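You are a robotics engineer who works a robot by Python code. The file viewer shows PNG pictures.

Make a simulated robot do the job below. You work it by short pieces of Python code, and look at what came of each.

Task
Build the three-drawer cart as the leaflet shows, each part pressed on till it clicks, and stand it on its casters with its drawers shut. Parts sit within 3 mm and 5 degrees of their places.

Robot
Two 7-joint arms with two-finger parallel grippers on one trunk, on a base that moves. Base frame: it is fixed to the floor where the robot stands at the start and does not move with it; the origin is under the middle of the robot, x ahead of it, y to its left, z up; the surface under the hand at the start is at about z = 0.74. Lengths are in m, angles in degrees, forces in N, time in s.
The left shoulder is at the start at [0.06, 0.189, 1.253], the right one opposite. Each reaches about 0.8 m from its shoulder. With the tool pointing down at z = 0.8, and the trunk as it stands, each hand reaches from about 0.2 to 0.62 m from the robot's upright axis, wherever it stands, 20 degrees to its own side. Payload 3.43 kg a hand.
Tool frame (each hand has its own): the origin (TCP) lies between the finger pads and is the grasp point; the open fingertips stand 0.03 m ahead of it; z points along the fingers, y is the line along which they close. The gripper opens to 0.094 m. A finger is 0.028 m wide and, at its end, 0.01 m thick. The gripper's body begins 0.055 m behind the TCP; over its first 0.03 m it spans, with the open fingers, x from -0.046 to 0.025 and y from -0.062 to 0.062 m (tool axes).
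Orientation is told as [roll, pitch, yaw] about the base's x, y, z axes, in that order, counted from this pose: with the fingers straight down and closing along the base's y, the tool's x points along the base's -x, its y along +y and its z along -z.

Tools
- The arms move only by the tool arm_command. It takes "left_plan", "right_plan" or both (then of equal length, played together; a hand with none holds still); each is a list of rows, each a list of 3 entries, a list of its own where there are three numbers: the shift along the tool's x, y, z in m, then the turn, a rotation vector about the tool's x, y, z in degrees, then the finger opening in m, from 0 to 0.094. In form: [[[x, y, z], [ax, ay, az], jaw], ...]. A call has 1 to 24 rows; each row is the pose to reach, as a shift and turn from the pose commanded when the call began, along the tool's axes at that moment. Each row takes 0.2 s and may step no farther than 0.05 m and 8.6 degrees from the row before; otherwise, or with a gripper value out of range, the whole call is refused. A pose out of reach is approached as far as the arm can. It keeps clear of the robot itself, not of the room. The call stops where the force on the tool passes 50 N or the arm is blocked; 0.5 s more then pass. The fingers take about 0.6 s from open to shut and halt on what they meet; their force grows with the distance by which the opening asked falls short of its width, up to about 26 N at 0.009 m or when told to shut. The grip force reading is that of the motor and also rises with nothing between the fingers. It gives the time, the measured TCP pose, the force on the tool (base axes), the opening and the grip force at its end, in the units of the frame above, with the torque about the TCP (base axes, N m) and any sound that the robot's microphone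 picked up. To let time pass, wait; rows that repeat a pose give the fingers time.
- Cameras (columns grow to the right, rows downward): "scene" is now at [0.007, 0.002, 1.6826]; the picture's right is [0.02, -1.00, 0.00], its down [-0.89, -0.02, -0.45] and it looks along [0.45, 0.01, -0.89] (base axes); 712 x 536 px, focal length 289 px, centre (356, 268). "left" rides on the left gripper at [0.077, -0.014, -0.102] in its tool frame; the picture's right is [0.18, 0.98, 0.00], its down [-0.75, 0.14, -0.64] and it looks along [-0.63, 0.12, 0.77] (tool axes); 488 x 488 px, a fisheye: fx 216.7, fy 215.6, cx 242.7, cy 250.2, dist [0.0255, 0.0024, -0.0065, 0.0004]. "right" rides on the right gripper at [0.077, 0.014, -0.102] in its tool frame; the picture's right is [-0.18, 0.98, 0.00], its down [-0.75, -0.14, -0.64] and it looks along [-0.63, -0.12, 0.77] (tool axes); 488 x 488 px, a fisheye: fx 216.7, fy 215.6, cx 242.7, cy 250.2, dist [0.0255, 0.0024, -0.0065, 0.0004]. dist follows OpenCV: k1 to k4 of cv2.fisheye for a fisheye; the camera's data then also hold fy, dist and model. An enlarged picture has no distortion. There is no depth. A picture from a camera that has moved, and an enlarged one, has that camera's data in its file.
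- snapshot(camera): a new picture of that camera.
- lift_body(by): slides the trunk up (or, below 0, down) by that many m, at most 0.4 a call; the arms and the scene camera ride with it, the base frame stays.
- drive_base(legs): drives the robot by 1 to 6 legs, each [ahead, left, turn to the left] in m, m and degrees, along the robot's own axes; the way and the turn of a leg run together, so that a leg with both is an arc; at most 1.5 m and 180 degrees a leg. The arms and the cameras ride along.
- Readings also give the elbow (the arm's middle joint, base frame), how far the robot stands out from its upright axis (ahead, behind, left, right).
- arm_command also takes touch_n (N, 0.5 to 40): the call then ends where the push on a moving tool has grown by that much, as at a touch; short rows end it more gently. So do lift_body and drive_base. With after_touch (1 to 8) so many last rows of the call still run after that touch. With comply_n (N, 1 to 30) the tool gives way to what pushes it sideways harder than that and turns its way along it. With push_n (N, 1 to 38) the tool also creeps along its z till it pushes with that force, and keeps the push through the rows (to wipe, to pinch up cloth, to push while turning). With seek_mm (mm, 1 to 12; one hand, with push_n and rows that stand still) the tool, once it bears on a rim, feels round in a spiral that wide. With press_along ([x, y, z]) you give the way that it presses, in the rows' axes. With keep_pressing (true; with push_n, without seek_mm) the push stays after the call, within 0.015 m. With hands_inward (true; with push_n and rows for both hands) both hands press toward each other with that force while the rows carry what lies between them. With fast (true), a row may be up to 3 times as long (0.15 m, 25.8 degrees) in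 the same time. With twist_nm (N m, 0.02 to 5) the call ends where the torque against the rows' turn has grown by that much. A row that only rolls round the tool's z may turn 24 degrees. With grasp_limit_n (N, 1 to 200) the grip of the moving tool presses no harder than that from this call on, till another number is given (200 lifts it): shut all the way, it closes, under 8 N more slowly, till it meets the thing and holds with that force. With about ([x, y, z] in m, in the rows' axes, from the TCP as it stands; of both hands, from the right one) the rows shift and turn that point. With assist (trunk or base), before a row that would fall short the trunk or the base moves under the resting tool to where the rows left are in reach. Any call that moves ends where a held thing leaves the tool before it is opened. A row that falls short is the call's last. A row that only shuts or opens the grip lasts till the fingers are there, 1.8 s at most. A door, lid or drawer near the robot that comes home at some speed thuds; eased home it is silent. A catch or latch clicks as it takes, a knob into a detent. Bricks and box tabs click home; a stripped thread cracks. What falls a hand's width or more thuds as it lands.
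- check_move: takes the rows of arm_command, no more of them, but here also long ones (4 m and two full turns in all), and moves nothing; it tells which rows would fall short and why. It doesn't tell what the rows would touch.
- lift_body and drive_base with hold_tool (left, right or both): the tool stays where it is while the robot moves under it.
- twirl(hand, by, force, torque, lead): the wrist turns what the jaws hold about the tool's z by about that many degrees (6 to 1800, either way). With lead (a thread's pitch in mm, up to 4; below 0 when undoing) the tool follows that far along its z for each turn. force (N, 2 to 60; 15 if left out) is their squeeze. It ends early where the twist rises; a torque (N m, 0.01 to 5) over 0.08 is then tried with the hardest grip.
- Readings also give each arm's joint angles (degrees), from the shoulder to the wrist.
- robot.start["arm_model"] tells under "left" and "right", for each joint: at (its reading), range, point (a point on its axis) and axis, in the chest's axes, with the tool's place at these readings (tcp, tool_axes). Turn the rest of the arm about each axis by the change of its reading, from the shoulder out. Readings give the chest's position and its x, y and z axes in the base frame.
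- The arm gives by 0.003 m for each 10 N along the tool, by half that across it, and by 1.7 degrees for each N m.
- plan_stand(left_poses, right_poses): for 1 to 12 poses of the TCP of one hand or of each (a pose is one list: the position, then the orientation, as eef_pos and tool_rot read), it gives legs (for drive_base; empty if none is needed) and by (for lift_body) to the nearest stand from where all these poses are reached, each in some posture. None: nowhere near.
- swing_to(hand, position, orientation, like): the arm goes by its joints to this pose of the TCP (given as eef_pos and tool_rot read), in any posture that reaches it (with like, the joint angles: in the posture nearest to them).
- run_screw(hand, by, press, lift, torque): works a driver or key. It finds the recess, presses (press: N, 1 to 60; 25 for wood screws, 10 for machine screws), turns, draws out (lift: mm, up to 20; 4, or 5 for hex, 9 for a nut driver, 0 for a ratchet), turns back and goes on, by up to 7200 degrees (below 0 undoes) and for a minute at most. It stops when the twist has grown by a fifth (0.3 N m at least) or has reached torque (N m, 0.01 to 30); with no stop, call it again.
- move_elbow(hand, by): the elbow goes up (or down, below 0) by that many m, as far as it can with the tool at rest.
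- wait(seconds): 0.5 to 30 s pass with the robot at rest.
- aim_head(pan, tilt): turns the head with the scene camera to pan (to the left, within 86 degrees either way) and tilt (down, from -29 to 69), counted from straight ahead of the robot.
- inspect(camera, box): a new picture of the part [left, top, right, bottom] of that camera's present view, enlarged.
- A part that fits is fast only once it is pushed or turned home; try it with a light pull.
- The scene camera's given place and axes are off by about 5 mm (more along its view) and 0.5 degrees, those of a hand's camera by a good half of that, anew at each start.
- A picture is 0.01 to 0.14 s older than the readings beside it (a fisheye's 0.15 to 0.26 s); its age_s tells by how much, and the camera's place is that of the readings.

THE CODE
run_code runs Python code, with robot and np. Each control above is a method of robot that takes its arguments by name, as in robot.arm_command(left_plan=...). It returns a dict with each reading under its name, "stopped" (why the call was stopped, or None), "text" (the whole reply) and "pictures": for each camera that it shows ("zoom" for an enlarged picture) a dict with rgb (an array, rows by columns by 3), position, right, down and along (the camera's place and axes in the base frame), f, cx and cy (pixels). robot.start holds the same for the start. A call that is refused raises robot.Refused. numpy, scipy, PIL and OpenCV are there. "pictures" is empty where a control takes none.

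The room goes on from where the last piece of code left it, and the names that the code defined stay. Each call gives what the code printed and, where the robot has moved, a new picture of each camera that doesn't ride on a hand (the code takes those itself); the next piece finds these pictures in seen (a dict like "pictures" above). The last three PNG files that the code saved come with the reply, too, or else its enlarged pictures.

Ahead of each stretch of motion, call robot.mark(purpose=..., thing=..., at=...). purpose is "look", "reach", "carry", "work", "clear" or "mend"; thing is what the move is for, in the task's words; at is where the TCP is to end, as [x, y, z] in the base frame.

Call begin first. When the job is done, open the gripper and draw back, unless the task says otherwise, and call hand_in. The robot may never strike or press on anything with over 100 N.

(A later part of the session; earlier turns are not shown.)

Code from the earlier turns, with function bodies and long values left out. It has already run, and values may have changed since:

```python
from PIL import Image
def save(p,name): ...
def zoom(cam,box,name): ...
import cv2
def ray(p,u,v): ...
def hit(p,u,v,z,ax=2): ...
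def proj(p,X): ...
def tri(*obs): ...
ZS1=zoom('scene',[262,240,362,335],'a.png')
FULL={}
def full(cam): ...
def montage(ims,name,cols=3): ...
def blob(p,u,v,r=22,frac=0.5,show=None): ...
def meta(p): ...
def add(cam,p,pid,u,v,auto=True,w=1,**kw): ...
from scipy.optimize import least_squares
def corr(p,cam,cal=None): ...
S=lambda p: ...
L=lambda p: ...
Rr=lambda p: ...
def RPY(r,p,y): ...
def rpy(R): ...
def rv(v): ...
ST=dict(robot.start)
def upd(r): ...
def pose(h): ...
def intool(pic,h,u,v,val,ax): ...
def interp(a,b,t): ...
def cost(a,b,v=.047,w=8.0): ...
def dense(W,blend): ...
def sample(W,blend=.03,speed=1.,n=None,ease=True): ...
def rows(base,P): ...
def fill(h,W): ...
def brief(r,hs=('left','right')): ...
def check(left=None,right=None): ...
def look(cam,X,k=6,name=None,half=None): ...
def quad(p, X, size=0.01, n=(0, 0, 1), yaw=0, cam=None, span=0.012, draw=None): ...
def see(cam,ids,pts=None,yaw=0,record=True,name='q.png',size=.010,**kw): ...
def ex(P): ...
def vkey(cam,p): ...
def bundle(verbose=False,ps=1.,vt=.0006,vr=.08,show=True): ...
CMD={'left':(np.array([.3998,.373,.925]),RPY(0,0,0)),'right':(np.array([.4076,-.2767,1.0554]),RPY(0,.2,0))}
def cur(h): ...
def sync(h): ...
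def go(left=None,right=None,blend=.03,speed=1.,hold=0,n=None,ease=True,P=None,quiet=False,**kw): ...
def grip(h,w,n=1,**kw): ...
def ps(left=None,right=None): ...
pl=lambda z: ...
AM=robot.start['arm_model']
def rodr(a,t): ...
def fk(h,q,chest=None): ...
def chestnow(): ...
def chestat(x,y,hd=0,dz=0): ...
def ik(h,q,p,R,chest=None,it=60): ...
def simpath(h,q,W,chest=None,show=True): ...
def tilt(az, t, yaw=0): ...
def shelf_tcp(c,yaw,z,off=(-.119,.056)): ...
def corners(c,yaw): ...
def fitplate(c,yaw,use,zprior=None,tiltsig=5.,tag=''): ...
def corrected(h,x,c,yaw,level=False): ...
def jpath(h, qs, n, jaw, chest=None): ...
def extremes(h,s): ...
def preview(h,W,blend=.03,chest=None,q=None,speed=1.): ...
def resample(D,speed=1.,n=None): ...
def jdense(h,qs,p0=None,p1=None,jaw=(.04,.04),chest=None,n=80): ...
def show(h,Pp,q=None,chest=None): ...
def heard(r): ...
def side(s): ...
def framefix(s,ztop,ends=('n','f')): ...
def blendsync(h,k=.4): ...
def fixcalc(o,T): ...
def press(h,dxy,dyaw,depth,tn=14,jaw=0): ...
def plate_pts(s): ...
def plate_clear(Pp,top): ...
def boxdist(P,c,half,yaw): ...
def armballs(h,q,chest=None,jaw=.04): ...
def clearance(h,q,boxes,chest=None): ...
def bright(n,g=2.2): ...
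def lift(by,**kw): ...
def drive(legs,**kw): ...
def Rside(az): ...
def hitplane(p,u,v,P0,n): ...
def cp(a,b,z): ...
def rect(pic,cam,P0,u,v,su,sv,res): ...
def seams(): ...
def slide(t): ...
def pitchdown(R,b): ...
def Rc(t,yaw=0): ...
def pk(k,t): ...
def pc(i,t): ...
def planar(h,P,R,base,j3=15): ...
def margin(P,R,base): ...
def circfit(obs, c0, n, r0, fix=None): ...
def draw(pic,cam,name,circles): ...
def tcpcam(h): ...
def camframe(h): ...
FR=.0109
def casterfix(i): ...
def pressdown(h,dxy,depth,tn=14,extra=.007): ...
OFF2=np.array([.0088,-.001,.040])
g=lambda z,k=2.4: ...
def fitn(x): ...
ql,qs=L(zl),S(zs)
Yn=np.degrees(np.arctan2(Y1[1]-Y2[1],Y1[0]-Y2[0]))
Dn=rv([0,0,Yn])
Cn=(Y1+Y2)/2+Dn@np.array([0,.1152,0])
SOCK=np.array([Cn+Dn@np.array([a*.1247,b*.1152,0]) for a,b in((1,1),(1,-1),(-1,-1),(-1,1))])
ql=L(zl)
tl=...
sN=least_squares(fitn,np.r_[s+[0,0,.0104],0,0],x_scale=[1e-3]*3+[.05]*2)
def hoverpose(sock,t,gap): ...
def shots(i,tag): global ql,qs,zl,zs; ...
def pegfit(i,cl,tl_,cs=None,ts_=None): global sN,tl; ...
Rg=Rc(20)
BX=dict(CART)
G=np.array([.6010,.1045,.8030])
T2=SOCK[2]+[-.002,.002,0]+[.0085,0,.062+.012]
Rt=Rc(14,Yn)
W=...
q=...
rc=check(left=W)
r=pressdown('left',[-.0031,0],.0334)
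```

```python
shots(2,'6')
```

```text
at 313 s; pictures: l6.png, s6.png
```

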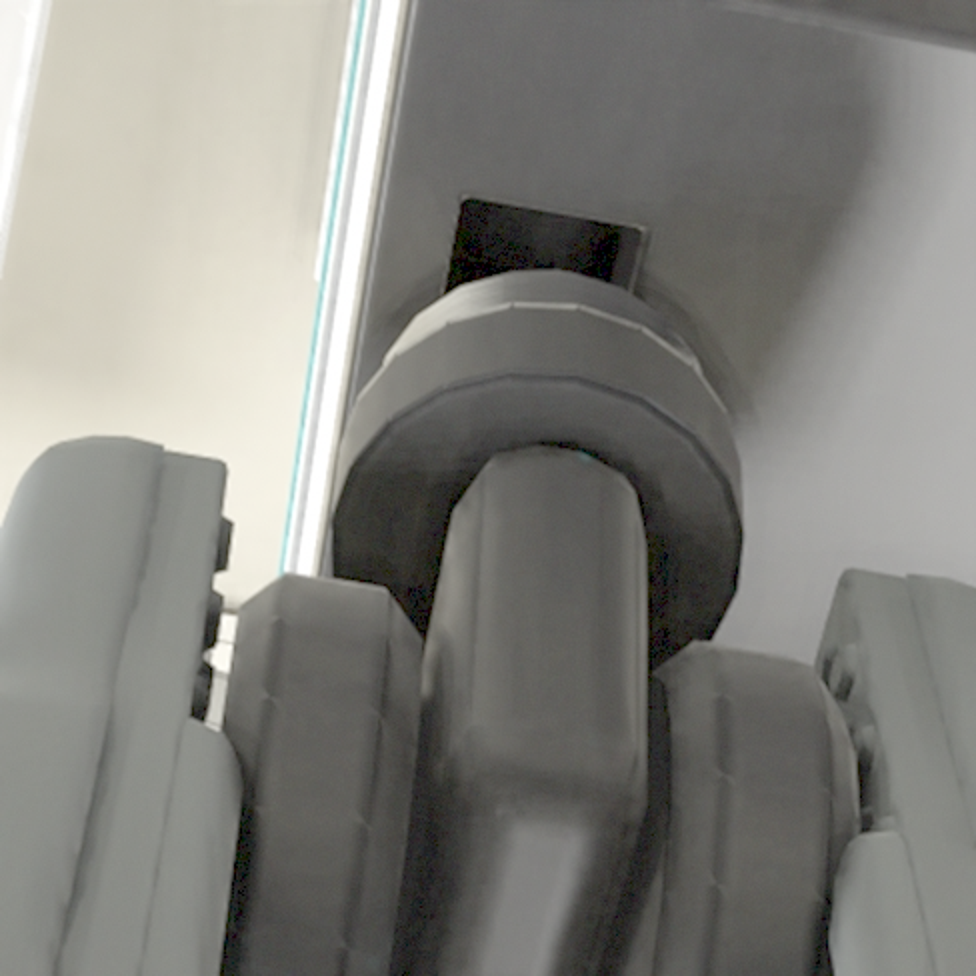

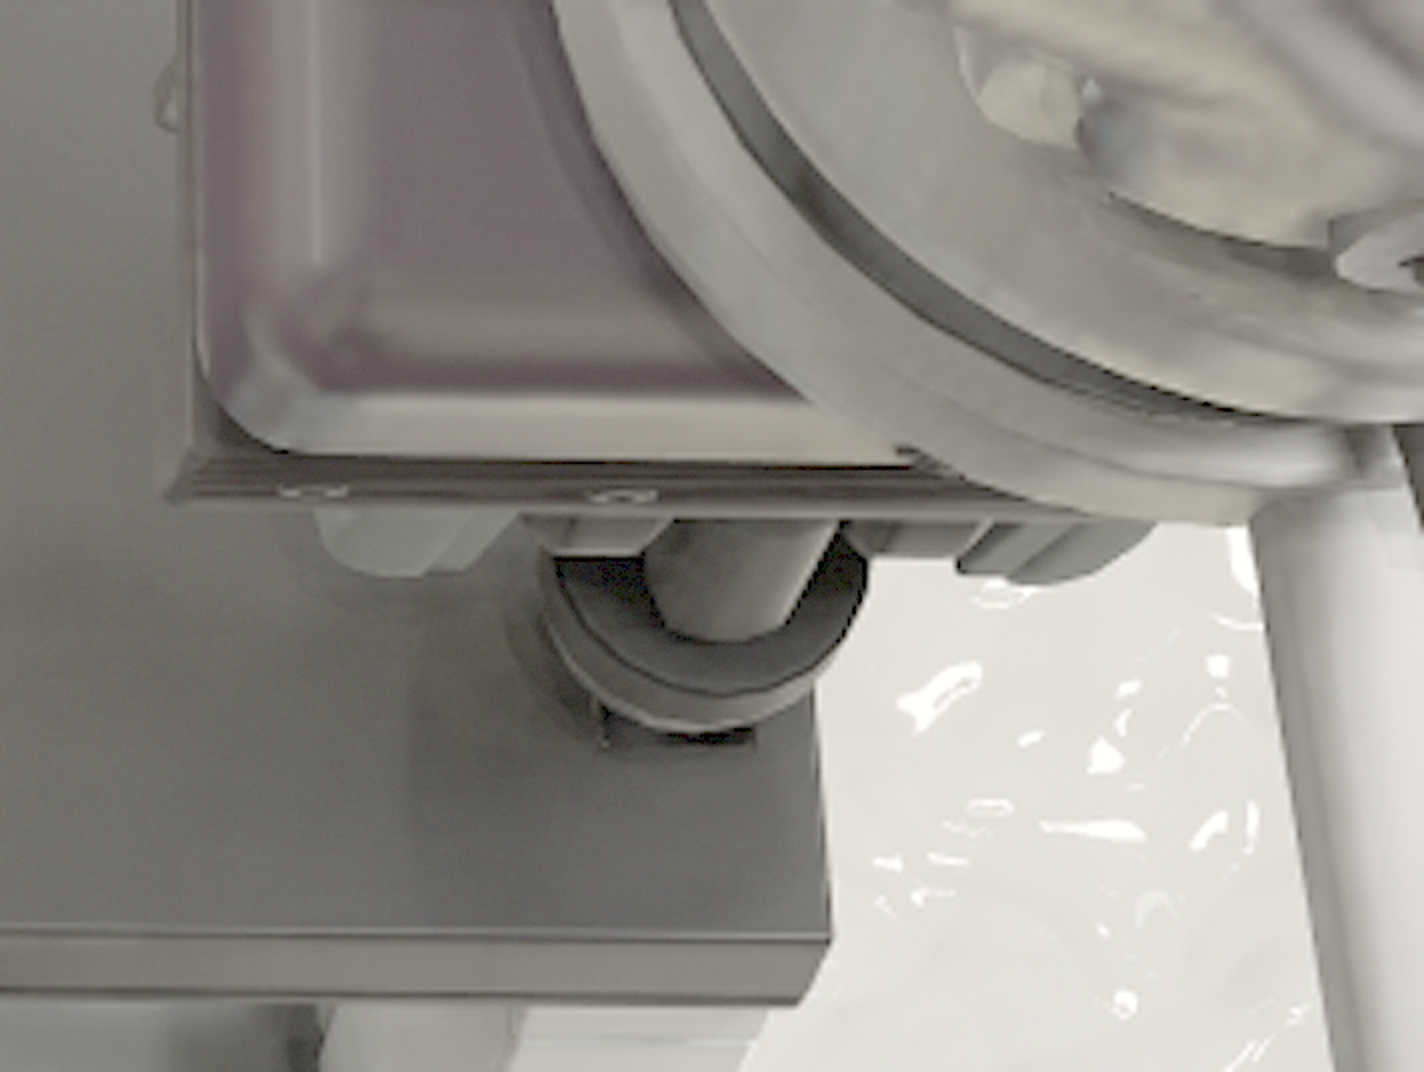

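```python
d=pegfit(2,[(461,196),(649,228)],[(509,375),(444,392),(388,423),(349,469),(332,520),(334,570),(580,378),(647,400),(699,436),(731,481),(743,532),(737,585),(712,637)],
  [(600,748),(757,747)],[(557,565),(565,605),(595,648),(640,680),(695,694),(755,692),(805,668),(845,630),(867,585),(862,555)])
print(pose('left')[0],sN.x[:3]-pose('left')[0],SOCK[2])
```

```text
side 0.0105591245498256
flange [ 0.1691 -0.2862  1.2656] lean [ 8.1 19.2] res 0.00 socket [ 0.2503 -0.2692  1.134 ] tip to go [  84.2   24.2 -110.2]
[ 0.0623 -0.2294  1.2656  0.1442] res 5.07
scene: tip to go [ 191.4  -34.3 -110.2]
[ 0.2573 -0.2702  1.1841] [-0.0882 -0.016   0.0815] [ 0.2544 -0.2707  1.134 ]
at 313 s; pictures: none, as the robot has not moved
```

```python
def pegfit(i,cl,tl_,cs=None,ts_=None):
    global tl,sN
    tl=[(u/2,v/2) for u,v in tl_]
    C=[hit(ql,u/2,v/2,1.134) for u,v in cl];skl=np.mean(C,0)+(Dn@[.0054,0,0] if len(cl)==2 else 0);print('side',np.linalg.norm(C[0]-C[1]))
    sN=least_squares(fitn,np.r_[pose('left')[0]+[-.007,.001,-.031],0,0],x_scale=[1e-3]*3+[.05]*2);n=np.array([sN.x[3],sN.x[4],1.]);tip=sN.x[:3]-.0214*n
    print('flange',sN.x[:3],'lean',np.round(np.degrees(sN.x[3:]),1),'res %.2f'%np.abs(sN.fun).max(),'socket',skl,'tip to go',np.round((skl-tip)*1000,1))
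    if cs:
        C=[hit(qs,u/2,v/2,1.134) for u,v in cs];sks=np.mean(C,0)+(Dn@[.0054,0,0] if len(cs)==2 else 0)
        xs=circfit([(qs,[(u/2,v/2) for u,v in ts_],np.zeros(3))],sN.x[:3],n/np.linalg.norm(n),FR,fix=lambda x:[(x[2]-sN.x[2])*1e5]);print('scene: tip to go',np.round((sks-xs[:3]+.0214*n)*1000,1))
    return skl-tip
d=pegfit(2,[(461,196),(649,228)],[(509,375),(444,392),(388,423),(349,469),(332,520),(334,570),(580,378),(647,400),(699,436),(731,481),(743,532),(737,585),(712,637)],
  [(600,748),(757,747)],[(557,565),(565,605),(595,648),(640,680),(695,694),(755,692),(805,668),(845,630),(867,585),(862,555)])
print(pose('left')[0],sN.x[:3]-pose('left')[0],SOCK[2])
```

```text
side 0.0105591245498256
flange [ 0.2513 -0.2684  1.1547] lean [-2.2  0.2] res 0.08 socket [ 0.2503 -0.2692  1.134 ] tip to go [-1.8 -0.7  0.7]
[ 0.2514 -0.2702  1.1547  0.0106] res 0.32
scene: tip to go [-1.6 -0.7  0.7]
[ 0.2573 -0.2702  1.1841] [-0.006   0.0018 -0.0294] [ 0.2544 -0.2707  1.134 ]
at 313 s; pictures: none, as the robot has not moved
```

```python
p,R=pose('left');robot.mark(purpose='mend',thing='caster',at=[float(x) for x in p+[-.002,-.0007,-.011]])
R=CMD['left'][1]
rows_=[(p+[-.001,-.0003,.002],R,0),(p+[-.0023,-.0007,.002],R,0)]+[(p+[-.0023+min(.001,max(0,z-.003)*.2),-.0007,-z],R,0) for z in np.arange(0,.018,.002)]
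r=go(P={'left':rows_},touch_n=14);print(r.get('heard'))
```

```text
t 316.3 stopped: stopped in row 11 (left hand): the force on the tool changed by as much as was asked; the commanded pose now lies on the row's line, as far along as the tool got
  left [0.2556, -0.2696, 1.1739] [0.1, -14.2, 0.6] F [-0.2, 0.4, 0.7] T [-0.03, -0.01, 0.0] w 0.0315 g 26.2 q [-64.3, 5.3, 32.7, 104.5, -23.8, 33.7, 84.5]
  | left joints allow a turn about the tool's z of: [260.0, -90.0]
  | heard: snap
  | stopped in row 11 (left hand): the force on the tool changed by as much as was asked; the commanded pose now lies on the row's line, as far along as the tool got
  read-cmd left [0. 0. 0. 0. 0. 0.]
snap
at 316 s; pictures: scene
```

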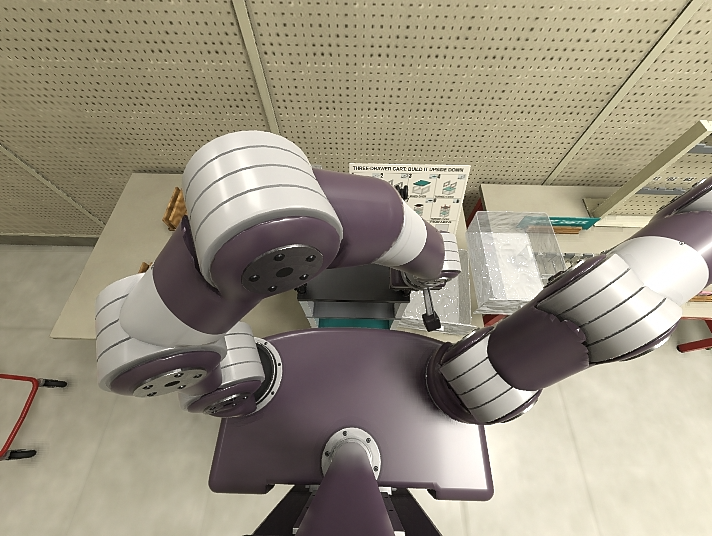

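```python
def Rgrip(h,az,cam):
    # cam=0: camera toward the robot, 1: away from it
    R=Rside(az) if h=='left' else Rside(-az)@rv([0,0,180])
    return R@rv([0,0,180*cam])
rng=np.random.default_rng(1)
def sols(h,p,R,ch,n=60):
    rg=np.array(AM[h]['range']);out=[]
    for k in range(n):
        q0=rg[:,0]+(rg[:,1]-rg[:,0])*rng.uniform(.1,.9,7);q0[0]=rng.uniform(-30,30);q0[2]=15;q0[1]=rng.uniform(10,70);q0[3]=90
        q,e=ik(h,q0,p,R,ch,it=120)
        if e<5e-4 and not any(np.abs(q-o)[4:].max()<40 for o in out): out.append(q)
    return out
ch=chestat(0,-.153,0,.0)
for h,sg in(('left',1),('right',-1)):
  for cam in(0,1):
    p=np.array([.377,-.153+sg*.098,.9325]);R=Rgrip(h,-90,cam)
    for q in sols(h,p,R,ch,25):
        o=[]
        for d in(1,-1):
            qq=q.copy()
            for a in np.linspace(0,180,19): qq,e=ik(h,qq,p+[0,0,.14],rv([0,d*a,0])@R,ch)
            o.append((d,np.round(qq),round(e,3)))
        print(h,cam,np.round(q),o)
```

```text
left 0 [  20.   82.   23.   76. -110.  -90.   90.] [(1, array([  21.,   73.,  -12.,  129., -105.,  -85.,  172.]), np.float64(0.312)), (-1, array([  20.,   43.,   47.,   83., -110.,  -92.,  -83.]), np.float64(0.0))]
left 1 [  20.   80.   26.   73. -110.  -90.  -90.] [(1, array([  20.,   61.,   12.,  107., -110.,  -90.,   90.]), np.float64(0.0)), (-1, array([  20.,  -10.,   95.,   28., -105., -100., -172.]), np.float64(0.256))]
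right 0 [  20.   81.   24.   75. -110.  -90.   90.] [(1, array([  21.,   73.,  -12.,  129., -105.,  -85.,  172.]), np.float64(0.312)), (-1, array([  20.,   42.,   48.,   82., -110.,  -93.,  -83.]), np.float64(0.0))]
right 1 [  20.   65.   83.    9. -109.  -98.  -68.] [(1, array([  20.,   24.,   87.,   46., -109.,  -98.,  111.]), np.float64(0.0)), (-1, array([  20.,  -10.,   95.,   28., -105., -100., -172.]), np.float64(0.256))]
at 316 s; pictures: none, as the robot has not moved
```

```python
full('scene')
p0_=S(robot.start['pictures']['scene'])
zs_a=zoom('scene',[440,150,490,250],'lf.png')
# leaflet's right corners: start picture and a later one from the other stand
print([k for k in ('ZS1','ZS2','ZS3','H0') if k in globals()],type(ZS1))
st=np.asarray(robot.start['pictures']['scene']['rgb']);Image.fromarray(st[140:250,380:540]).resize((1280,880),Image.BICUBIC).save('lf0.png')
Image.fromarray(np.asarray(seen['scene']['rgb'])[150:260,335:495]).resize((1280,880),Image.BICUBIC).save('lf1.png')
ch=chestat(0,-.16,0,.16)
for t in(0,10,15):
  for P_ in([.275,-.52,1.30],[.33,-.52,1.30],[.33,-.26,1.30]):
    q,e=ik('right',ST['right_joint angles'],np.array(P_),tilt(0,t,90),ch,it=200);print(t,P_,np.round(q),'%.4f'%e)
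```

```text
['ZS1', 'ZS2', 'ZS3', 'H0'] <class 'dict'>
0 [0.275, -0.52, 1.3] [  39.    1.   20.  124.   -0.   35. -129.] 0.0000
0 [0.33, -0.52, 1.3] [  33.    8.   19.  115.   -0.   38. -123.] 0.0000
0 [0.33, -0.26, 1.3] [-18.   4.  18. 124.   0.  35. -72.] 0.0000
10 [0.275, -0.52, 1.3] [  44.   -3.   22.  129.   16.   26. -148.] 0.0001
10 [0.33, -0.52, 1.3] [  36.    3.   21.  121.   13.   28. -137.] 0.0000
10 [0.33, -0.26, 1.3] [-21.   3.  11. 135. -10.  21. -61.] 0.0001
15 [0.275, -0.52, 1.3] [  47.   -7.   25.  130.   28.   24. -162.] 0.0001
15 [0.33, -0.52, 1.3] [  39.    1.   23.  123.   24.   24. -149.] 0.0000
15 [0.33, -0.26, 1.3] [-22.   9.  -2. 146. -23.  14. -46.] 0.0002
at 316 s; pictures: lf.png, lf0.png, lf1.png
```

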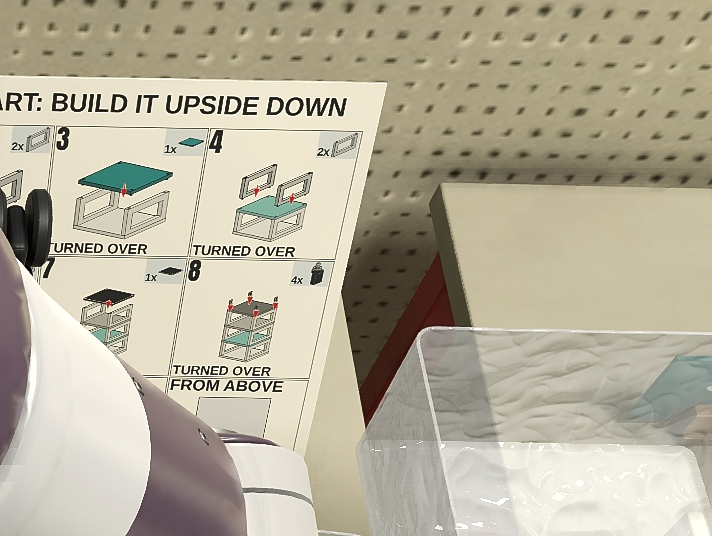

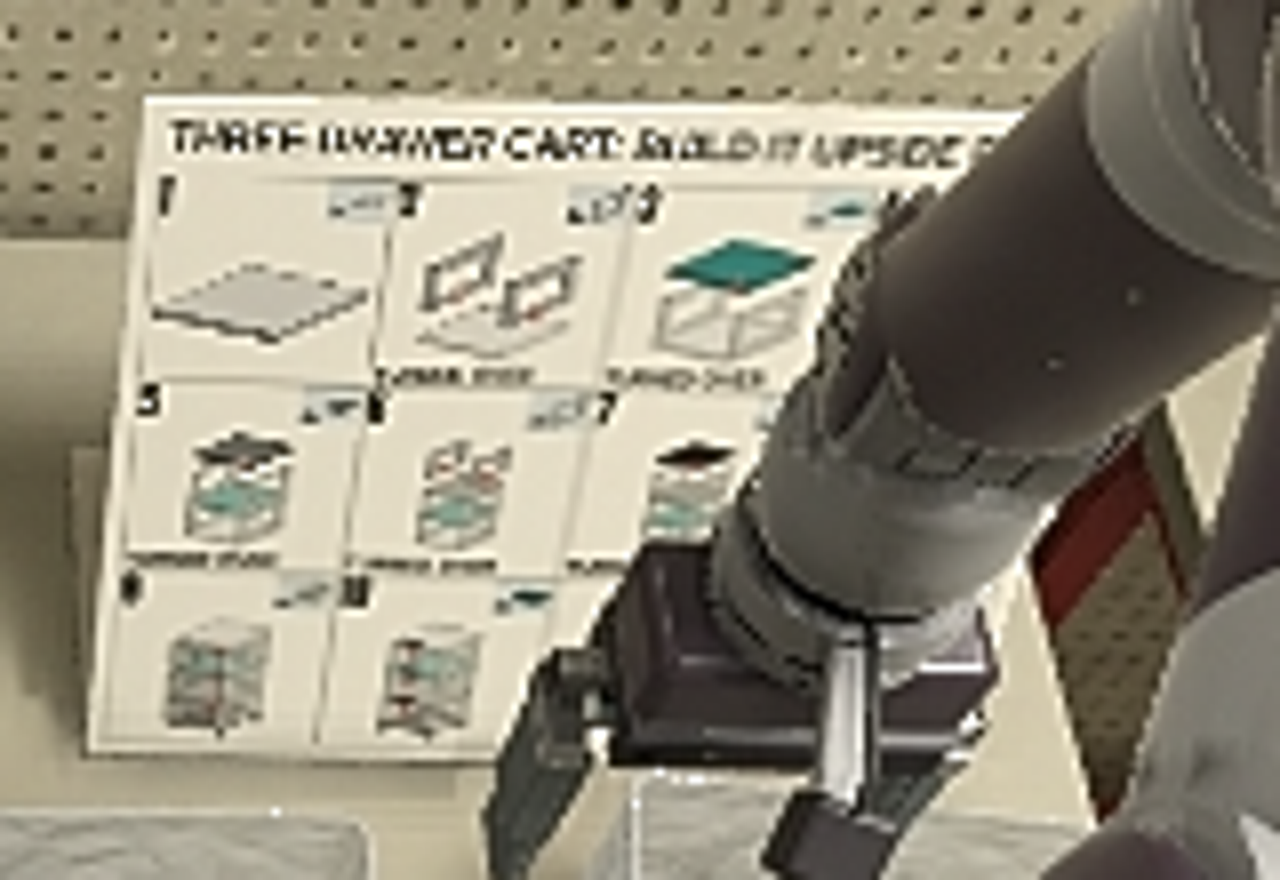

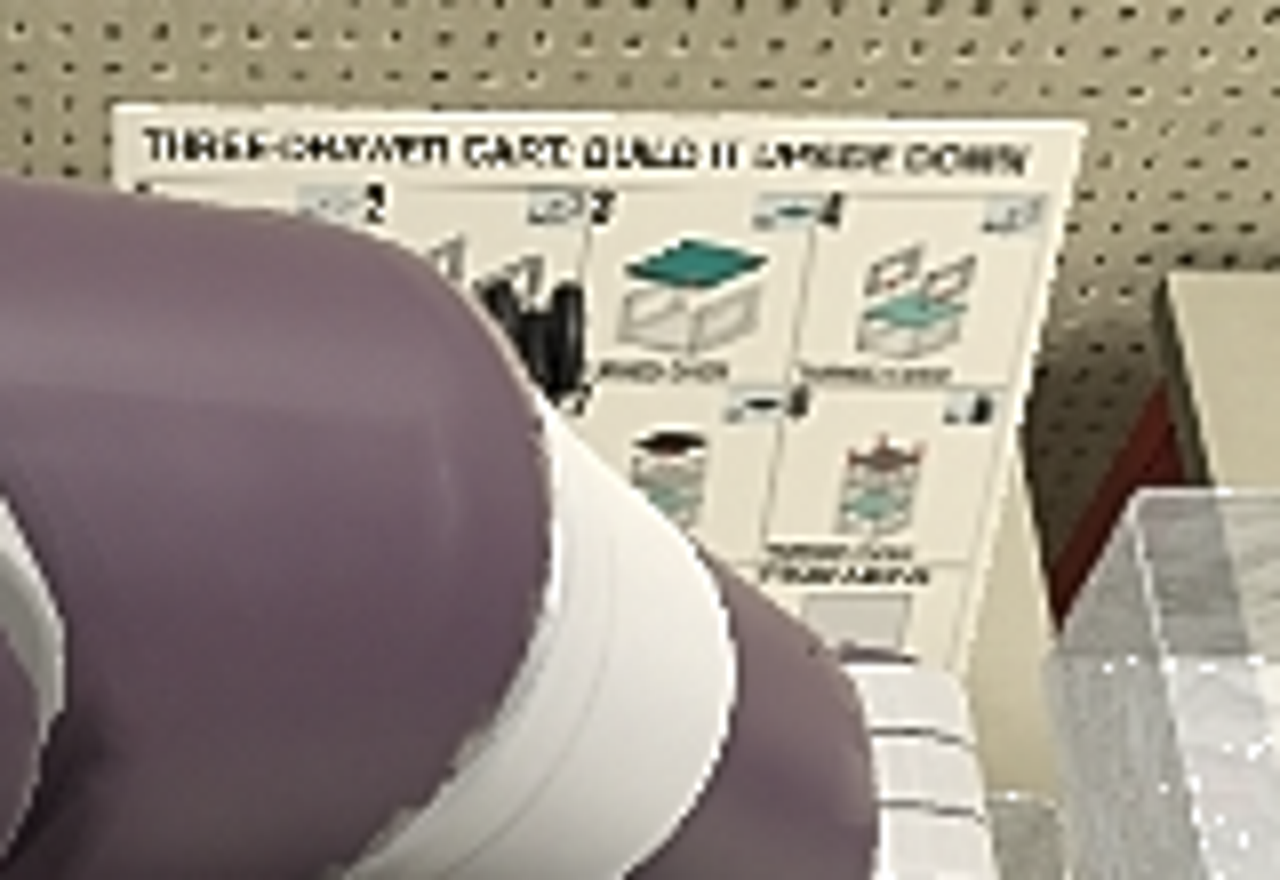

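```python
X,res_=tri((p0_,398,152),(S(seen['scene']),348.75,162.9));print('leaflet top left',X,res_)
print('foot',hit(p0_,380+88/8,140+755/8,.745),hit(p0_,380+88/8,140+755/8,.76))
chU=(np.array(ST['chest position'])+[0,0,.107],np.array(ST['chest axes']).T)
q0=np.array(ST['left_joint angles'])
pe=np.array([.35,-.159+.24,1.085]);Re=Rgrip('left',-90,0)
qe,e=ik('left',[20,70,20,85,-110,-90,90],pe,Re,chU,it=200);print(np.round(qe),e)
qm,e=ik('left',q0,np.array([.33,-.1,1.29]),Rc(15),chU,it=200);print(np.round(qm),e)
qm2,e=ik('left',qm,np.array([.36,.09,1.24]),Rc(20),chU,it=200);print(np.round(qm2),e)
BX={'cart':([Cn[0],Cn[1],.9625],[.152,.132,.2225],Yn)}
for qs_ in([q0,qm,qm2,qe],[q0,qm,[10,15,20,115,-30,0,30],qe]):
    D=jdense('left',qs_,chest=chU);PL=resample(D);print(len(PL))
    q=q0.copy()
    for s in PL:
        q,e=ik('left',q,s[0],s[1],chU);tip=s[0]+.03*s[1][:,2]
        print(np.round(s[0],3),np.round(q),'%.3f'%e,clearance('left',q,BX,chU),'tip %.3f'%boxdist(tip,np.array(BX['cart'][0]),np.array(BX['cart'][1]),Yn)[0])
```

```text
leaflet top left [ 0.7698 -0.1248  1.0134] [0.001, 0.001]
foot [ 0.6263 -0.1283  0.745 ] [ 0.6163 -0.1263  0.76  ]
[  42.   90.   14.   66. -131.  -97.   98.] 4.8530250149463695e-05
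[-30.  -6.  30. 124. -23.  19.  51.] 2.9782134156451685e-05
[ 15.  10.  22. 134. -43.  -8.  29.] 0.00016532335307136513
24
[ 0.267 -0.25   1.288] [-61.   3.  33. 107. -24.  32.  80.] 0.000 cart 0.150(body) tip 0.074
[ 0.288 -0.209  1.293] [-53.  -1.  32. 113. -23.  30.  71.] 0.000 cart 0.155(body) tip 0.079
[ 0.305 -0.167  1.294] [-45.  -4.  32. 118. -23.  26.  63.] 0.000 cart 0.156(body) tip 0.080
[ 0.321 -0.124  1.292] [-36.  -6.  31. 122. -23.  22.  55.] 0.000 cart 0.154(body) tip 0.078
[ 0.337 -0.081  1.288] [-26.  -6.  31. 125. -23.  18.  48.] 0.000 cart 0.149(body) tip 0.074
[ 0.349 -0.038  1.281] [-17.  -6.  32. 126. -24.  14.  41.] 0.000 cart 0.141(body) tip 0.067
[0.356 0.006 1.272] [ -7.  -5.  32. 127. -25.   9.  34.] 0.000 cart 0.130(body) tip 0.065
[0.358 0.05  1.26 ] [  3.  -0.  29. 130. -25.   3.  24.] 0.000 cart 0.118(body) tip 0.087
[0.36  0.089 1.241] [ 15.  13.  17. 137. -37.  -8.  23.] 0.000 cart 0.110(body) tip 0.114
[0.375 0.096 1.223] [ 21.  21.  14. 137. -49. -19.  26.] 0.000 cart 0.104(body) tip 0.114
[0.392 0.097 1.211] [ 26.  28.  12. 135. -58. -28.  29.] 0.000 cart 0.101(body) tip 0.111
[0.407 0.096 1.201] [ 29.  35.  10. 132. -66. -36.  32.] 0.000 cart 0.100(body) tip 0.107
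[0.42  0.095 1.192] [ 32.  42.   8. 128. -74. -43.  36.] 0.000 cart 0.100(body) tip 0.102
[0.429 0.093 1.183] [ 35.  48.   7. 123. -81. -50.  41.] 0.000 cart 0.102(body) tip 0.097
[0.433 0.091 1.175] [ 36.  54.   6. 118. -88. -56.  46.] 0.000 cart 0.105(body) tip 0.092
[0.434 0.089 1.166] [ 38.  60.   5. 113. -94. -63.  52.] 0.000 cart 0.109(body) tip 0.087
[0.43  0.087 1.156] [  39.   66.    4.  107. -100.  -68.   58.] 0.000 cart 0.115(body) tip 0.083
[0.422 0.085 1.145] [  40.   71.    3.  102. -106.  -74.   64.] 0.000 cart 0.121(body) tip 0.079
[0.411 0.083 1.134] [  41.   77.    2.   97. -111.  -79.   70.] 0.000 cart 0.129(body) tip 0.076
[0.399 0.082 1.122] [  41.   82.    1.   92. -117.  -83.   76.] 0.000 cart 0.137(body) tip 0.074
[0.384 0.081 1.111] [  42.   87.    0.   87. -122.  -87.   83.] 0.000 cart 0.144(body) tip 0.073
[0.369 0.081 1.099] [  42.   92.   -1.   82. -126.  -91.   89.] 0.000 cart 0.151(body) tip 0.072
[0.356 0.081 1.09 ] [  42.   95.   -2.   78. -130.  -94.   94.] 0.000 cart 0.156(body) tip 0.072
[0.35  0.081 1.085] [  42.   97.   -2.   76. -131.  -96.   97.] 0.000 cart 0.157(body) tip 0.073
27
[ 0.263 -0.247  1.286] [-61.   3.  33. 108. -23.  32.  80.] 0.000 cart 0.148(body) tip 0.072
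[ 0.278 -0.203  1.288] [-54.  -2.  33. 114. -23.  30.  72.] 0.000 cart 0.149(body) tip 0.073
[ 0.292 -0.159  1.286] [-46.  -5.  33. 120. -23.  26.  64.] 0.000 cart 0.148(body) tip 0.072
[ 0.313 -0.118  1.287] [-36.  -6.  32. 123. -23.  22.  55.] 0.000 cart 0.149(body) tip 0.073
[ 0.346 -0.085  1.293] [-26.  -6.  31. 123. -23.  18.  48.] 0.000 cart 0.153(body) tip 0.079
[ 0.379 -0.053  1.297] [-18.  -4.  30. 121. -23.  15.  42.] 0.000 cart 0.155(body) tip 0.084
[ 0.409 -0.017  1.298] [-10.  -2.  30. 119. -23.  12.  37.] 0.000 cart 0.155(body) tip 0.085
[0.435 0.021 1.297] [ -3.   1.  29. 116. -23.  10.  32.] 0.000 cart 0.152(body) tip 0.095
[0.459 0.061 1.293] [  4.   6.  28. 114. -23.   6.  27.] 0.000 cart 0.146(body) tip 0.116
[0.482 0.101 1.284] [ 10.  14.  22. 114. -22.   0.  22.] 0.000 cart 0.143(body) tip 0.142
[0.508 0.135 1.267] [ 15.  24.  15. 114. -31.  -8.  27.] 0.000 cart 0.143(body) tip 0.166
[0.532 0.169 1.245] [ 21.  32.  13. 110. -39. -17.  30.] 0.000 cart 0.151(body) tip 0.194
[0.551 0.195 1.218] [ 27.  41.  12. 104. -49. -28.  34.] 0.000 cart 0.163(body) tip 0.218
[0.558 0.203 1.193] [ 31.  49.  11. 100. -58. -37.  38.] 0.000 cart 0.170(body) tip 0.224
[0.556 0.199 1.173] [ 34.  55.  11.  96. -67. -45.  43.] 0.000 cart 0.171(body) tip 0.216
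[0.548 0.189 1.155] [ 36.  61.  10.  92. -75. -52.  48.] 0.000 cart 0.169(body) tip 0.200
[0.536 0.175 1.141] [ 37.  65.  10.  90. -82. -58.  53.] 0.000 cart 0.165(body) tip 0.181
[0.52  0.16  1.129] [ 39.  69.   9.  87. -88. -63.  58.] 0.000 cart 0.161(body) tip 0.161
[0.502 0.146 1.119] [ 40.  73.   8.  85. -95. -68.  63.] 0.000 cart 0.157(body) tip 0.143
[0.483 0.132 1.11 ] [  40.   77.    8.   83. -100.  -73.   67.] 0.000 cart 0.154(body) tip 0.128
[0.462 0.12  1.103] [  41.   80.    7.   81. -106.  -77.   72.] 0.000 cart 0.153(body) tip 0.113
[0.44  0.109 1.098] [  41.   83.    7.   79. -111.  -81.   77.] 0.000 cart 0.152(body) tip 0.101
[0.418 0.099 1.093] [  41.   86.    6.   77. -116.  -85.   82.] 0.000 cart 0.152(body) tip 0.091
[0.397 0.092 1.09 ] [  42.   88.    6.   75. -121.  -89.   87.] 0.000 cart 0.154(body) tip 0.083
[0.375 0.086 1.087] [  42.   91.    6.   74. -126.  -92.   91.] 0.000 cart 0.155(body) tip 0.077
[0.358 0.082 1.086] [  42.   93.    5.   73. -130.  -95.   95.] 0.000 cart 0.157(body) tip 0.074
[0.35  0.081 1.085] [  42.   94.    5.   72. -131.  -96.   97.] 0.000 cart 0.157(body) tip 0.073
at 316 s; pictures: none, as the robot has not moved
```

```python
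def report(h,PP,q,ch,BX,step=1):
    for k,s in enumerate(PP):
        q,e=ik(h,q,s[0],s[1],ch);tip=s[0]+.03*s[1][:,2]
        if k%step==0 or k==len(PP)-1: print(np.round(s[0],3),np.round(q),'%.3f'%e,clearance(h,q,BX,ch),'tip',' '.join('%.3f'%boxdist(tip,np.array(b[0]),np.array(b[1]),b[2])[0] for b in BX.values()))
    return q
qa=[-8,-3,24,131,0,14,15];qb=[16,22,14,133,0,-16,-10]
D=jdense('left',[q0,qa,qb,qe],chest=chU);PL=resample(D);print(len(PL));report('left',PL,q0.copy(),chU,BX)
qr0=np.array(ST['right_joint angles']);pr,Rr0=CMD['right'];pr=pr+[0,0,.107]
PRr=sample([(pr,Rr0,0),(np.array([.29,-.56,1.29]),RPY(0,0,90),0),(np.array([.31,-.40,1.305]),RPY(0,0,90),0)],.05,n=len(PL))
report('right',PRr,qr0.copy(),chU,BX,2)
```

```text
31
[ 0.263 -0.248  1.283] [-61.   4.  32. 107. -21.  34.  80.] 0.000 cart 0.146(body) tip 0.068
[ 0.276 -0.204  1.281] [-53.   2.  32. 112. -17.  33.  70.] 0.000 cart 0.143(body) tip 0.066
[ 0.285 -0.159  1.278] [-44.  -1.  32. 117. -12.  31.  58.] 0.000 cart 0.143(body) tip 0.064
[ 0.294 -0.115  1.276] [-34.  -3.  32. 121.  -7.  28.  45.] 0.000 cart 0.143(body) tip 0.061
[ 0.31  -0.072  1.276] [-23.  -6.  32. 125.  -2.  23.  32.] 0.000 cart 0.142(body) tip 0.062
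[ 0.332 -0.033  1.282] [-13.  -7.  31. 126.  -0.  18.  20.] 0.000 cart 0.146(body) tip 0.067
[0.357 0.004 1.289] [ -5.  -8.  31. 126.  -0.  14.  11.] 0.000 cart 0.152(body) tip 0.080
[0.381 0.042 1.283] [  3.  -6.  34. 124.  -1.   8.   3.] 0.000 cart 0.141(body) tip 0.094
[0.398 0.08  1.265] [  9.  -2.  38. 120.  -3.   1.  -1.] 0.000 cart 0.123(body) tip 0.115
[0.406 0.116 1.239] [ 14.   1.  44. 115.  -1.  -6.  -9.] 0.000 cart 0.111(body) tip 0.143
[0.405 0.146 1.204] [ 19.   6.  48. 111.  -1. -14.  -9.] 0.000 cart 0.108(body) tip 0.171
[0.41  0.172 1.168] [ 24.  13.  53. 106.  -8. -24.  -5.] 0.000 cart 0.120(body) tip 0.197
[0.426 0.186 1.138] [ 29.  21.  56.  99. -18. -35.   1.] 0.000 cart 0.130(body) tip 0.210
[0.442 0.186 1.121] [ 31.  28.  57.  94. -27. -44.   7.] 0.000 cart 0.135(body) tip 0.208
[0.455 0.181 1.112] [ 33.  34.  56.  90. -35. -50.  13.] 0.000 cart 0.136(body) tip 0.200
[0.465 0.172 1.107] [ 35.  39.  56.  86. -42. -56.  19.] 0.000 cart 0.132(body) tip 0.188
[0.473 0.161 1.104] [ 36.  43.  55.  83. -49. -62.  24.] 0.000 cart 0.127(body) tip 0.174
[0.477 0.149 1.104] [ 37.  48.  53.  80. -56. -67.  30.] 0.000 cart 0.122(body) tip 0.160
[0.477 0.137 1.104] [ 38.  52.  51.  77. -62. -71.  35.] 0.000 cart 0.118(body) tip 0.144
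[0.475 0.125 1.106] [ 39.  56.  50.  74. -69. -75.  41.] 0.000 cart 0.115(body) tip 0.129
[0.47  0.113 1.107] [ 40.  60.  48.  72. -76. -79.  47.] 0.000 cart 0.113(body) tip 0.115
[0.462 0.103 1.108] [ 40.  63.  45.  69. -82. -82.  52.] 0.000 cart 0.113(body) tip 0.102
[0.451 0.093 1.108] [ 41.  66.  43.  67. -88. -85.  58.] 0.000 cart 0.115(body) tip 0.091
[0.439 0.086 1.107] [ 41.  69.  41.  65. -95. -88.  64.] 0.000 cart 0.119(body) tip 0.081
[0.426 0.08  1.106] [  41.   72.   39.   63. -101.  -90.   70.] 0.000 cart 0.123(body) tip 0.074
[0.412 0.076 1.103] [  41.   75.   37.   62. -107.  -93.   76.] 0.000 cart 0.129(body) tip 0.069
[0.397 0.074 1.1  ] [  42.   77.   35.   60. -113.  -94.   81.] 0.000 cart 0.136(body) tip 0.066
[0.382 0.074 1.096] [  42.   79.   33.   58. -119.  -96.   87.] 0.000 cart 0.143(body) tip 0.066
[0.367 0.076 1.091] [  42.   81.   31.   57. -124.  -97.   93.] 0.000 cart 0.150(body) tip 0.068
[0.356 0.079 1.087] [  42.   83.   29.   55. -129.  -98.   98.] 0.000 cart 0.155(body) tip 0.071
[0.35  0.081 1.085] [  42.   84.   28.   55. -131.  -99.  100.] 0.000 cart 0.157(body) tip 0.073
[ 0.275 -0.654  1.137] [  55.   36.   26.   98.   -0.   20. -144.] 0.000 cart 0.228(upper) tip 0.367
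[ 0.277 -0.642  1.157] [  53.   32.   26.  101.   -0.   21. -143.] 0.000 cart 0.228(upper) tip 0.355
[ 0.279 -0.63   1.176] [  52.   28.   26.  104.   -0.   22. -142.] 0.000 cart 0.228(upper) tip 0.343
[ 0.281 -0.618  1.196] [  50.   24.   25.  107.   -0.   23. -140.] 0.000 cart 0.228(upper) tip 0.331
[ 0.283 -0.606  1.215] [  49.   20.   24.  110.   -0.   25. -139.] 0.000 cart 0.228(upper) tip 0.319
[ 0.285 -0.594  1.235] [  47.   17.   24.  112.   -0.   28. -137.] 0.000 cart 0.228(upper) tip 0.308
[ 0.287 -0.582  1.254] [  46.   14.   22.  114.   -0.   30. -135.] 0.000 cart 0.228(upper) tip 0.298
[ 0.289 -0.567  1.271] [  43.   10.   21.  116.   -0.   32. -133.] 0.000 cart 0.228(upper) tip 0.285
[ 0.291 -0.548  1.284] [  40.    7.   21.  118.   -0.   34. -130.] 0.000 cart 0.228(upper) tip 0.270
[ 0.294 -0.527  1.292] [  37.    5.   20.  120.   -0.   34. -127.] 0.000 cart 0.228(upper) tip 0.252
[ 0.297 -0.504  1.295] [  33.    3.   20.  123.   -0.   34. -123.] 0.000 cart 0.228(upper) tip 0.232
[ 0.3   -0.482  1.297] [  29.    1.   20.  124.   -0.   34. -119.] 0.000 cart 0.223(body) tip 0.212
[ 0.303 -0.459  1.299] [  24.   -0.   20.  126.   -0.   34. -114.] 0.000 cart 0.211(body) tip 0.192
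[ 0.305 -0.436  1.302] [  19.   -1.   20.  127.   -0.   34. -109.] 0.000 cart 0.200(body) tip 0.173
[ 0.308 -0.414  1.304] [  14.   -2.   20.  128.   -0.   34. -104.] 0.000 cart 0.191(body) tip 0.155
[ 0.31  -0.4    1.305] [  11.   -3.   20.  128.   -0.   35. -101.] 0.000 cart 0.187(body) tip 0.145
at 316 s; pictures: none, as the robot has not moved
```

```python
p,R=CMD['left']
robot.mark(purpose='clear',thing='caster',at=[float(x) for x in p+[0,0,.107]])
grip('left',.05,quiet=True)
r=lift(.105)
ch=chestnow();q0=np.array(ST['left_joint angles'])
qa=np.array([-8,-3,24,131,0,14,15.])
D=jdense('left',[q0,qa],p0=CMD['left'],jaw=(.05,.018))
pr,Rr0=CMD['right']
WR=fill('right',[([.29,-.56,1.298],RPY(0,0,90),0)])
PL=resample(D);PRr=sample(WR,n=len(PL));print(len(PL))
rc=robot.check_move(left_plan=rows(CMD['left'],PL),right_plan=rows(CMD['right'],PRr));print(rc['text'])
if 'every row' in rc['text']:
    robot.mark(purpose='carry',thing='drawer',at=[.275,.152,.815])
    r=go(P={'left':PL,'right':PRr})
    full('right');save(FULL['right'],'r4.png')
```

```text
t 318.8 stopped: None
  left [0.2556, -0.2725, 1.28] [0.4, -14.2, 0.6] F [0.8, -0.2, -0.1] T [-0.01, -0.02, 0.01] w 0.0495 g 0.1 q [-64.3, 5.4, 32.8, 104.4, -23.8, 33.7, 84.4]
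  right [0.2724, -0.6612, 1.128] [-0.1, -0.1, 90.2] F [-0.2, -0.6, -2.6] T [-0.15, 0.28, 0.0] w 0.0114 g 26.3 q [56.0, 37.0, 25.9, 97.8, 0.8, 19.2, -146.9]
trunk [-0.983, 0.007] [array([ 0. , -2.9,  1.1]), array([-2.5, -3.5, -2. ])]
8
every row is in reach
t 321.2 stopped: None
  left [0.3459, -0.0161, 1.2831] [-3.7, -13.1, 7.3] F [-0.3, 0.0, 0.8] T [0.0, -0.01, 0.0] w 0.0176 g 0.1 q [-9.0, -7.2, 31.1, 126.6, -0.3, 15.6, 16.2]
  right [0.284, -0.5639, 1.2973] [-0.1, 0.0, 90.2] F [0.5, 0.9, -2.9] T [-0.14, 0.24, -0.03] w 0.0114 g 26.3 q [44.0, 6.1, 20.6, 116.2, 0.4, 37.0, -134.5]
  | left joints allow a turn about the tool's z of: [190.0, -150.0]
  | right joints allow a turn about the tool's z of: [300.0, -30.0]
  read-cmd left [-0.4 -1.7 -0.8 -0.2  0.4 -0.1]
  read-cmd right [-6.  -3.9 -0.7  0.  -0.1  0.2]
at 321 s; pictures: scene, r4.png
```

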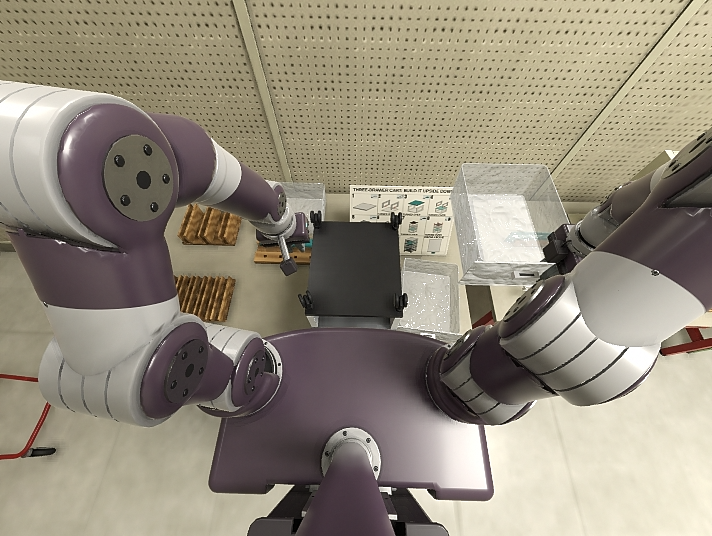

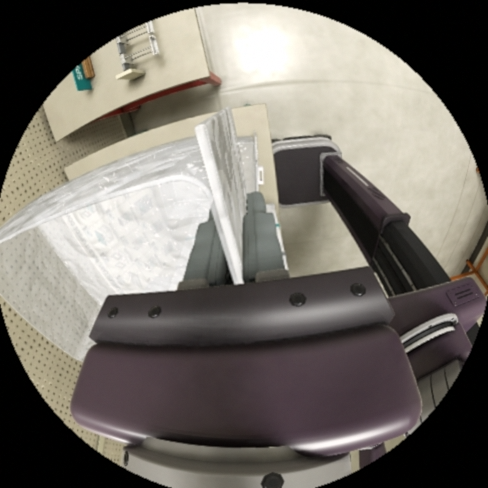

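```python
full('scene');z=zoom('scene',[430,150,610,295],'d1.png');q=S(z)
p=pose('right')[0]
im=np.asarray(z['rgb']).copy()
for zz,col in((.035,(255,0,0)),(-.075,(0,0,255))):
    P_=[p+[a,b,zz] for a,b in((0,.1525),(.278,.1525),(.278,-.0565),(0,-.0565))]
    cv2.polylines(im,[np.array([proj(q,X) for X in P_]).astype(np.int32)],True,col,1)
Image.fromarray(im).resize((1424,1072)).save('d1.png')
```

```text
at 321 s; pictures: d1.png
```

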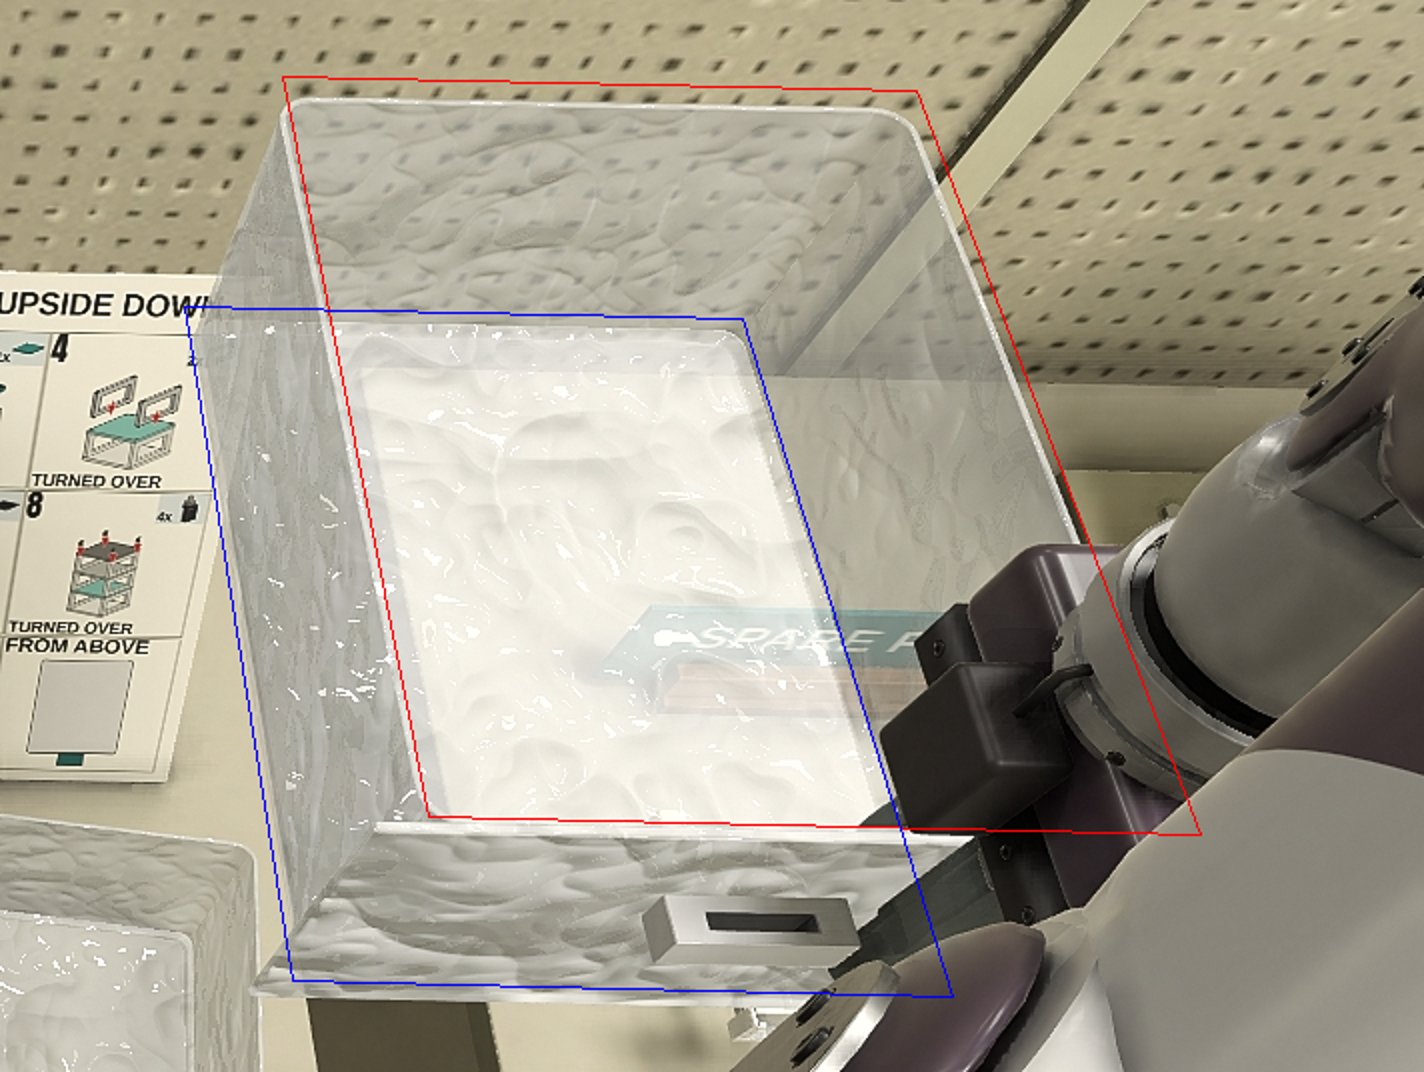

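```python
r=drive([[0,.40,0]])
ch=chestnow();print(ch[0])
q0=np.array(ST['left_joint angles'])
pe=np.array([.35,ch[0][1]+.24,1.085]);Re=Rgrip('left',-90,0)
qe,e=ik('left',[42,84,28,55,-131,-99,100],pe,Re,ch,it=200)
D=jdense('left',[q0,[16,22,14,133,0,-16,-10],qe],p0=CMD['left'],p1=(pe,Re),jaw=(.018,.018));PL=resample(D);print(len(PL))
DP=np.array([.275,.152,.815]);RDp=RPY(0,0,90)
WR=fill('right',[([.285,.15,1.298],RDp,0),(DP+[0,0,.03],RDp,0)]);PRr=sample(WR,.05,n=len(PL))
report('right',PRr,np.array(ST['right_joint angles']),ch,BX,2)
full('scene')
```

```text
t 323.9 stopped: None
  left [0.3455, 0.38, 1.2843] [-3.7, -13.4, 7.4] F [-0.3, 0.1, 0.5] T [-0.04, -0.02, 0.0] w 0.0176 g 0.0 q [-9.0, -7.2, 31.1, 126.6, -0.3, 15.6, 16.2]
  right [0.2845, -0.1675, 1.2957] [-0.2, -0.3, 90.3] F [0.3, -1.4, -2.3] T [-0.14, 0.28, -0.02] w 0.0114 g 25.7 q [44.0, 6.1, 20.6, 116.2, 0.4, 37.0, -134.6]
base [ 0.0015  0.2419 -0.1   ] [array([-3.1, -4.4,  0.4]), array([-4.9, -6.6, -2.3])]
[0.0015 0.235  1.4126]
25
[ 0.289 -0.144  1.298] [  40.    4.   21.  119.   -0.   36. -129.] 0.000 cart 0.168(body) tip 0.083
[ 0.288 -0.081  1.298] [  29.   -2.   22.  126.   -0.   34. -119.] 0.000 cart 0.168(body) tip 0.083
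[ 0.287 -0.018  1.298] [  16.   -6.   22.  131.   -0.   32. -105.] 0.000 cart 0.168(body) tip 0.083
[0.286 0.045 1.298] [  0.  -7.  22. 133.  -0.  32. -90.] 0.000 cart 0.173(body) tip 0.107
[0.286 0.107 1.298] [-15.  -6.  22. 132.  -0.  32. -74.] 0.000 cart 0.197(body) tip 0.154
[0.284 0.149 1.259] [-25.  -0.  28. 128.  -0.  24. -65.] 0.000 cart 0.181(cam) tip 0.178
[0.283 0.15  1.196] [-25.   8.  36. 124.  -1.  12. -64.] 0.000 cart 0.128(cam) tip 0.173
[0.281 0.151 1.134] [-25.  18.  44. 117.  -4.   1. -61.] 0.000 cart 0.085(cam) tip 0.174
[0.28  0.151 1.071] [-25.  28.  52. 106.   2.  -6. -66.] 0.000 cart 0.068(cam) tip 0.174
[0.279 0.151 1.008] [-26.  40.  55.  95.   1. -10. -65.] 0.000 cart 0.069(cam) tip 0.174
[0.277 0.152 0.945] [-26.  54.  55.  84.   1. -13. -65.] 0.000 cart 0.069(cam) tip 0.175
[0.276 0.152 0.883] [-26.  68.  53.  71.   1. -13. -65.] 0.000 cart 0.069(cam) tip 0.175
[0.275 0.152 0.845] [-26.  78.  50.  64.   1. -11. -65.] 0.000 cart 0.069(cam) tip 0.175
at 324 s; pictures: scene
```

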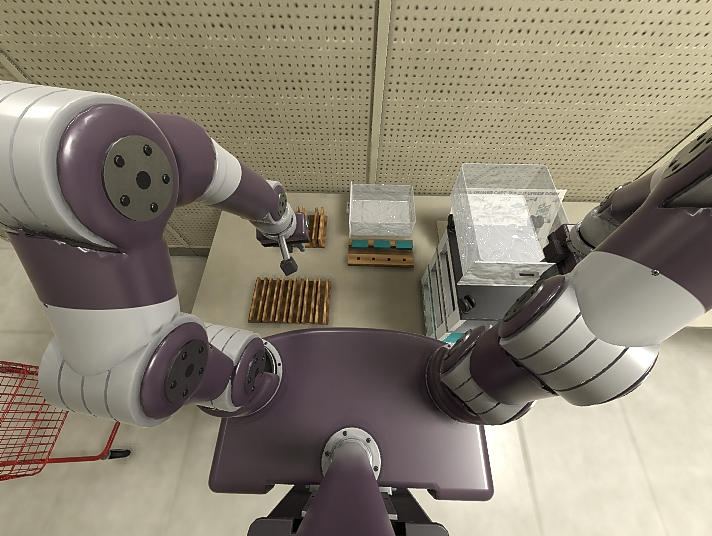

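```python
z=zoom('scene',[300,170,460,330],'e1.png');q=S(z)
im=np.asarray(z['rgb']).copy();DP=np.array([.26,.15,.815])
P_=[np.r_[DP[:2]+[a,b],.74] for a,b in((0,.167),(.278,.1525),(.278,-.0565),(0,-.07))]
cv2.polylines(im,[np.array([proj(q,X) for X in P_]).astype(np.int32)],True,(255,0,0),1)
Image.fromarray(im).resize((1424,1072)).save('e1.png')
print([np.round(hit(S(FULL['scene']),42,368,zz),2) for zz in(.5,.8,1.0)])
PD3=look('scene',[.79,.14,.8],half=45);save(PD3,'e2.png')
```

```text
[array([0.15, 1.62, 0.5 ]), array([0.12, 1.31, 0.8 ]), array([0.1, 1.1, 1. ])]
at 324 s; pictures: e1.png, e2.png
```

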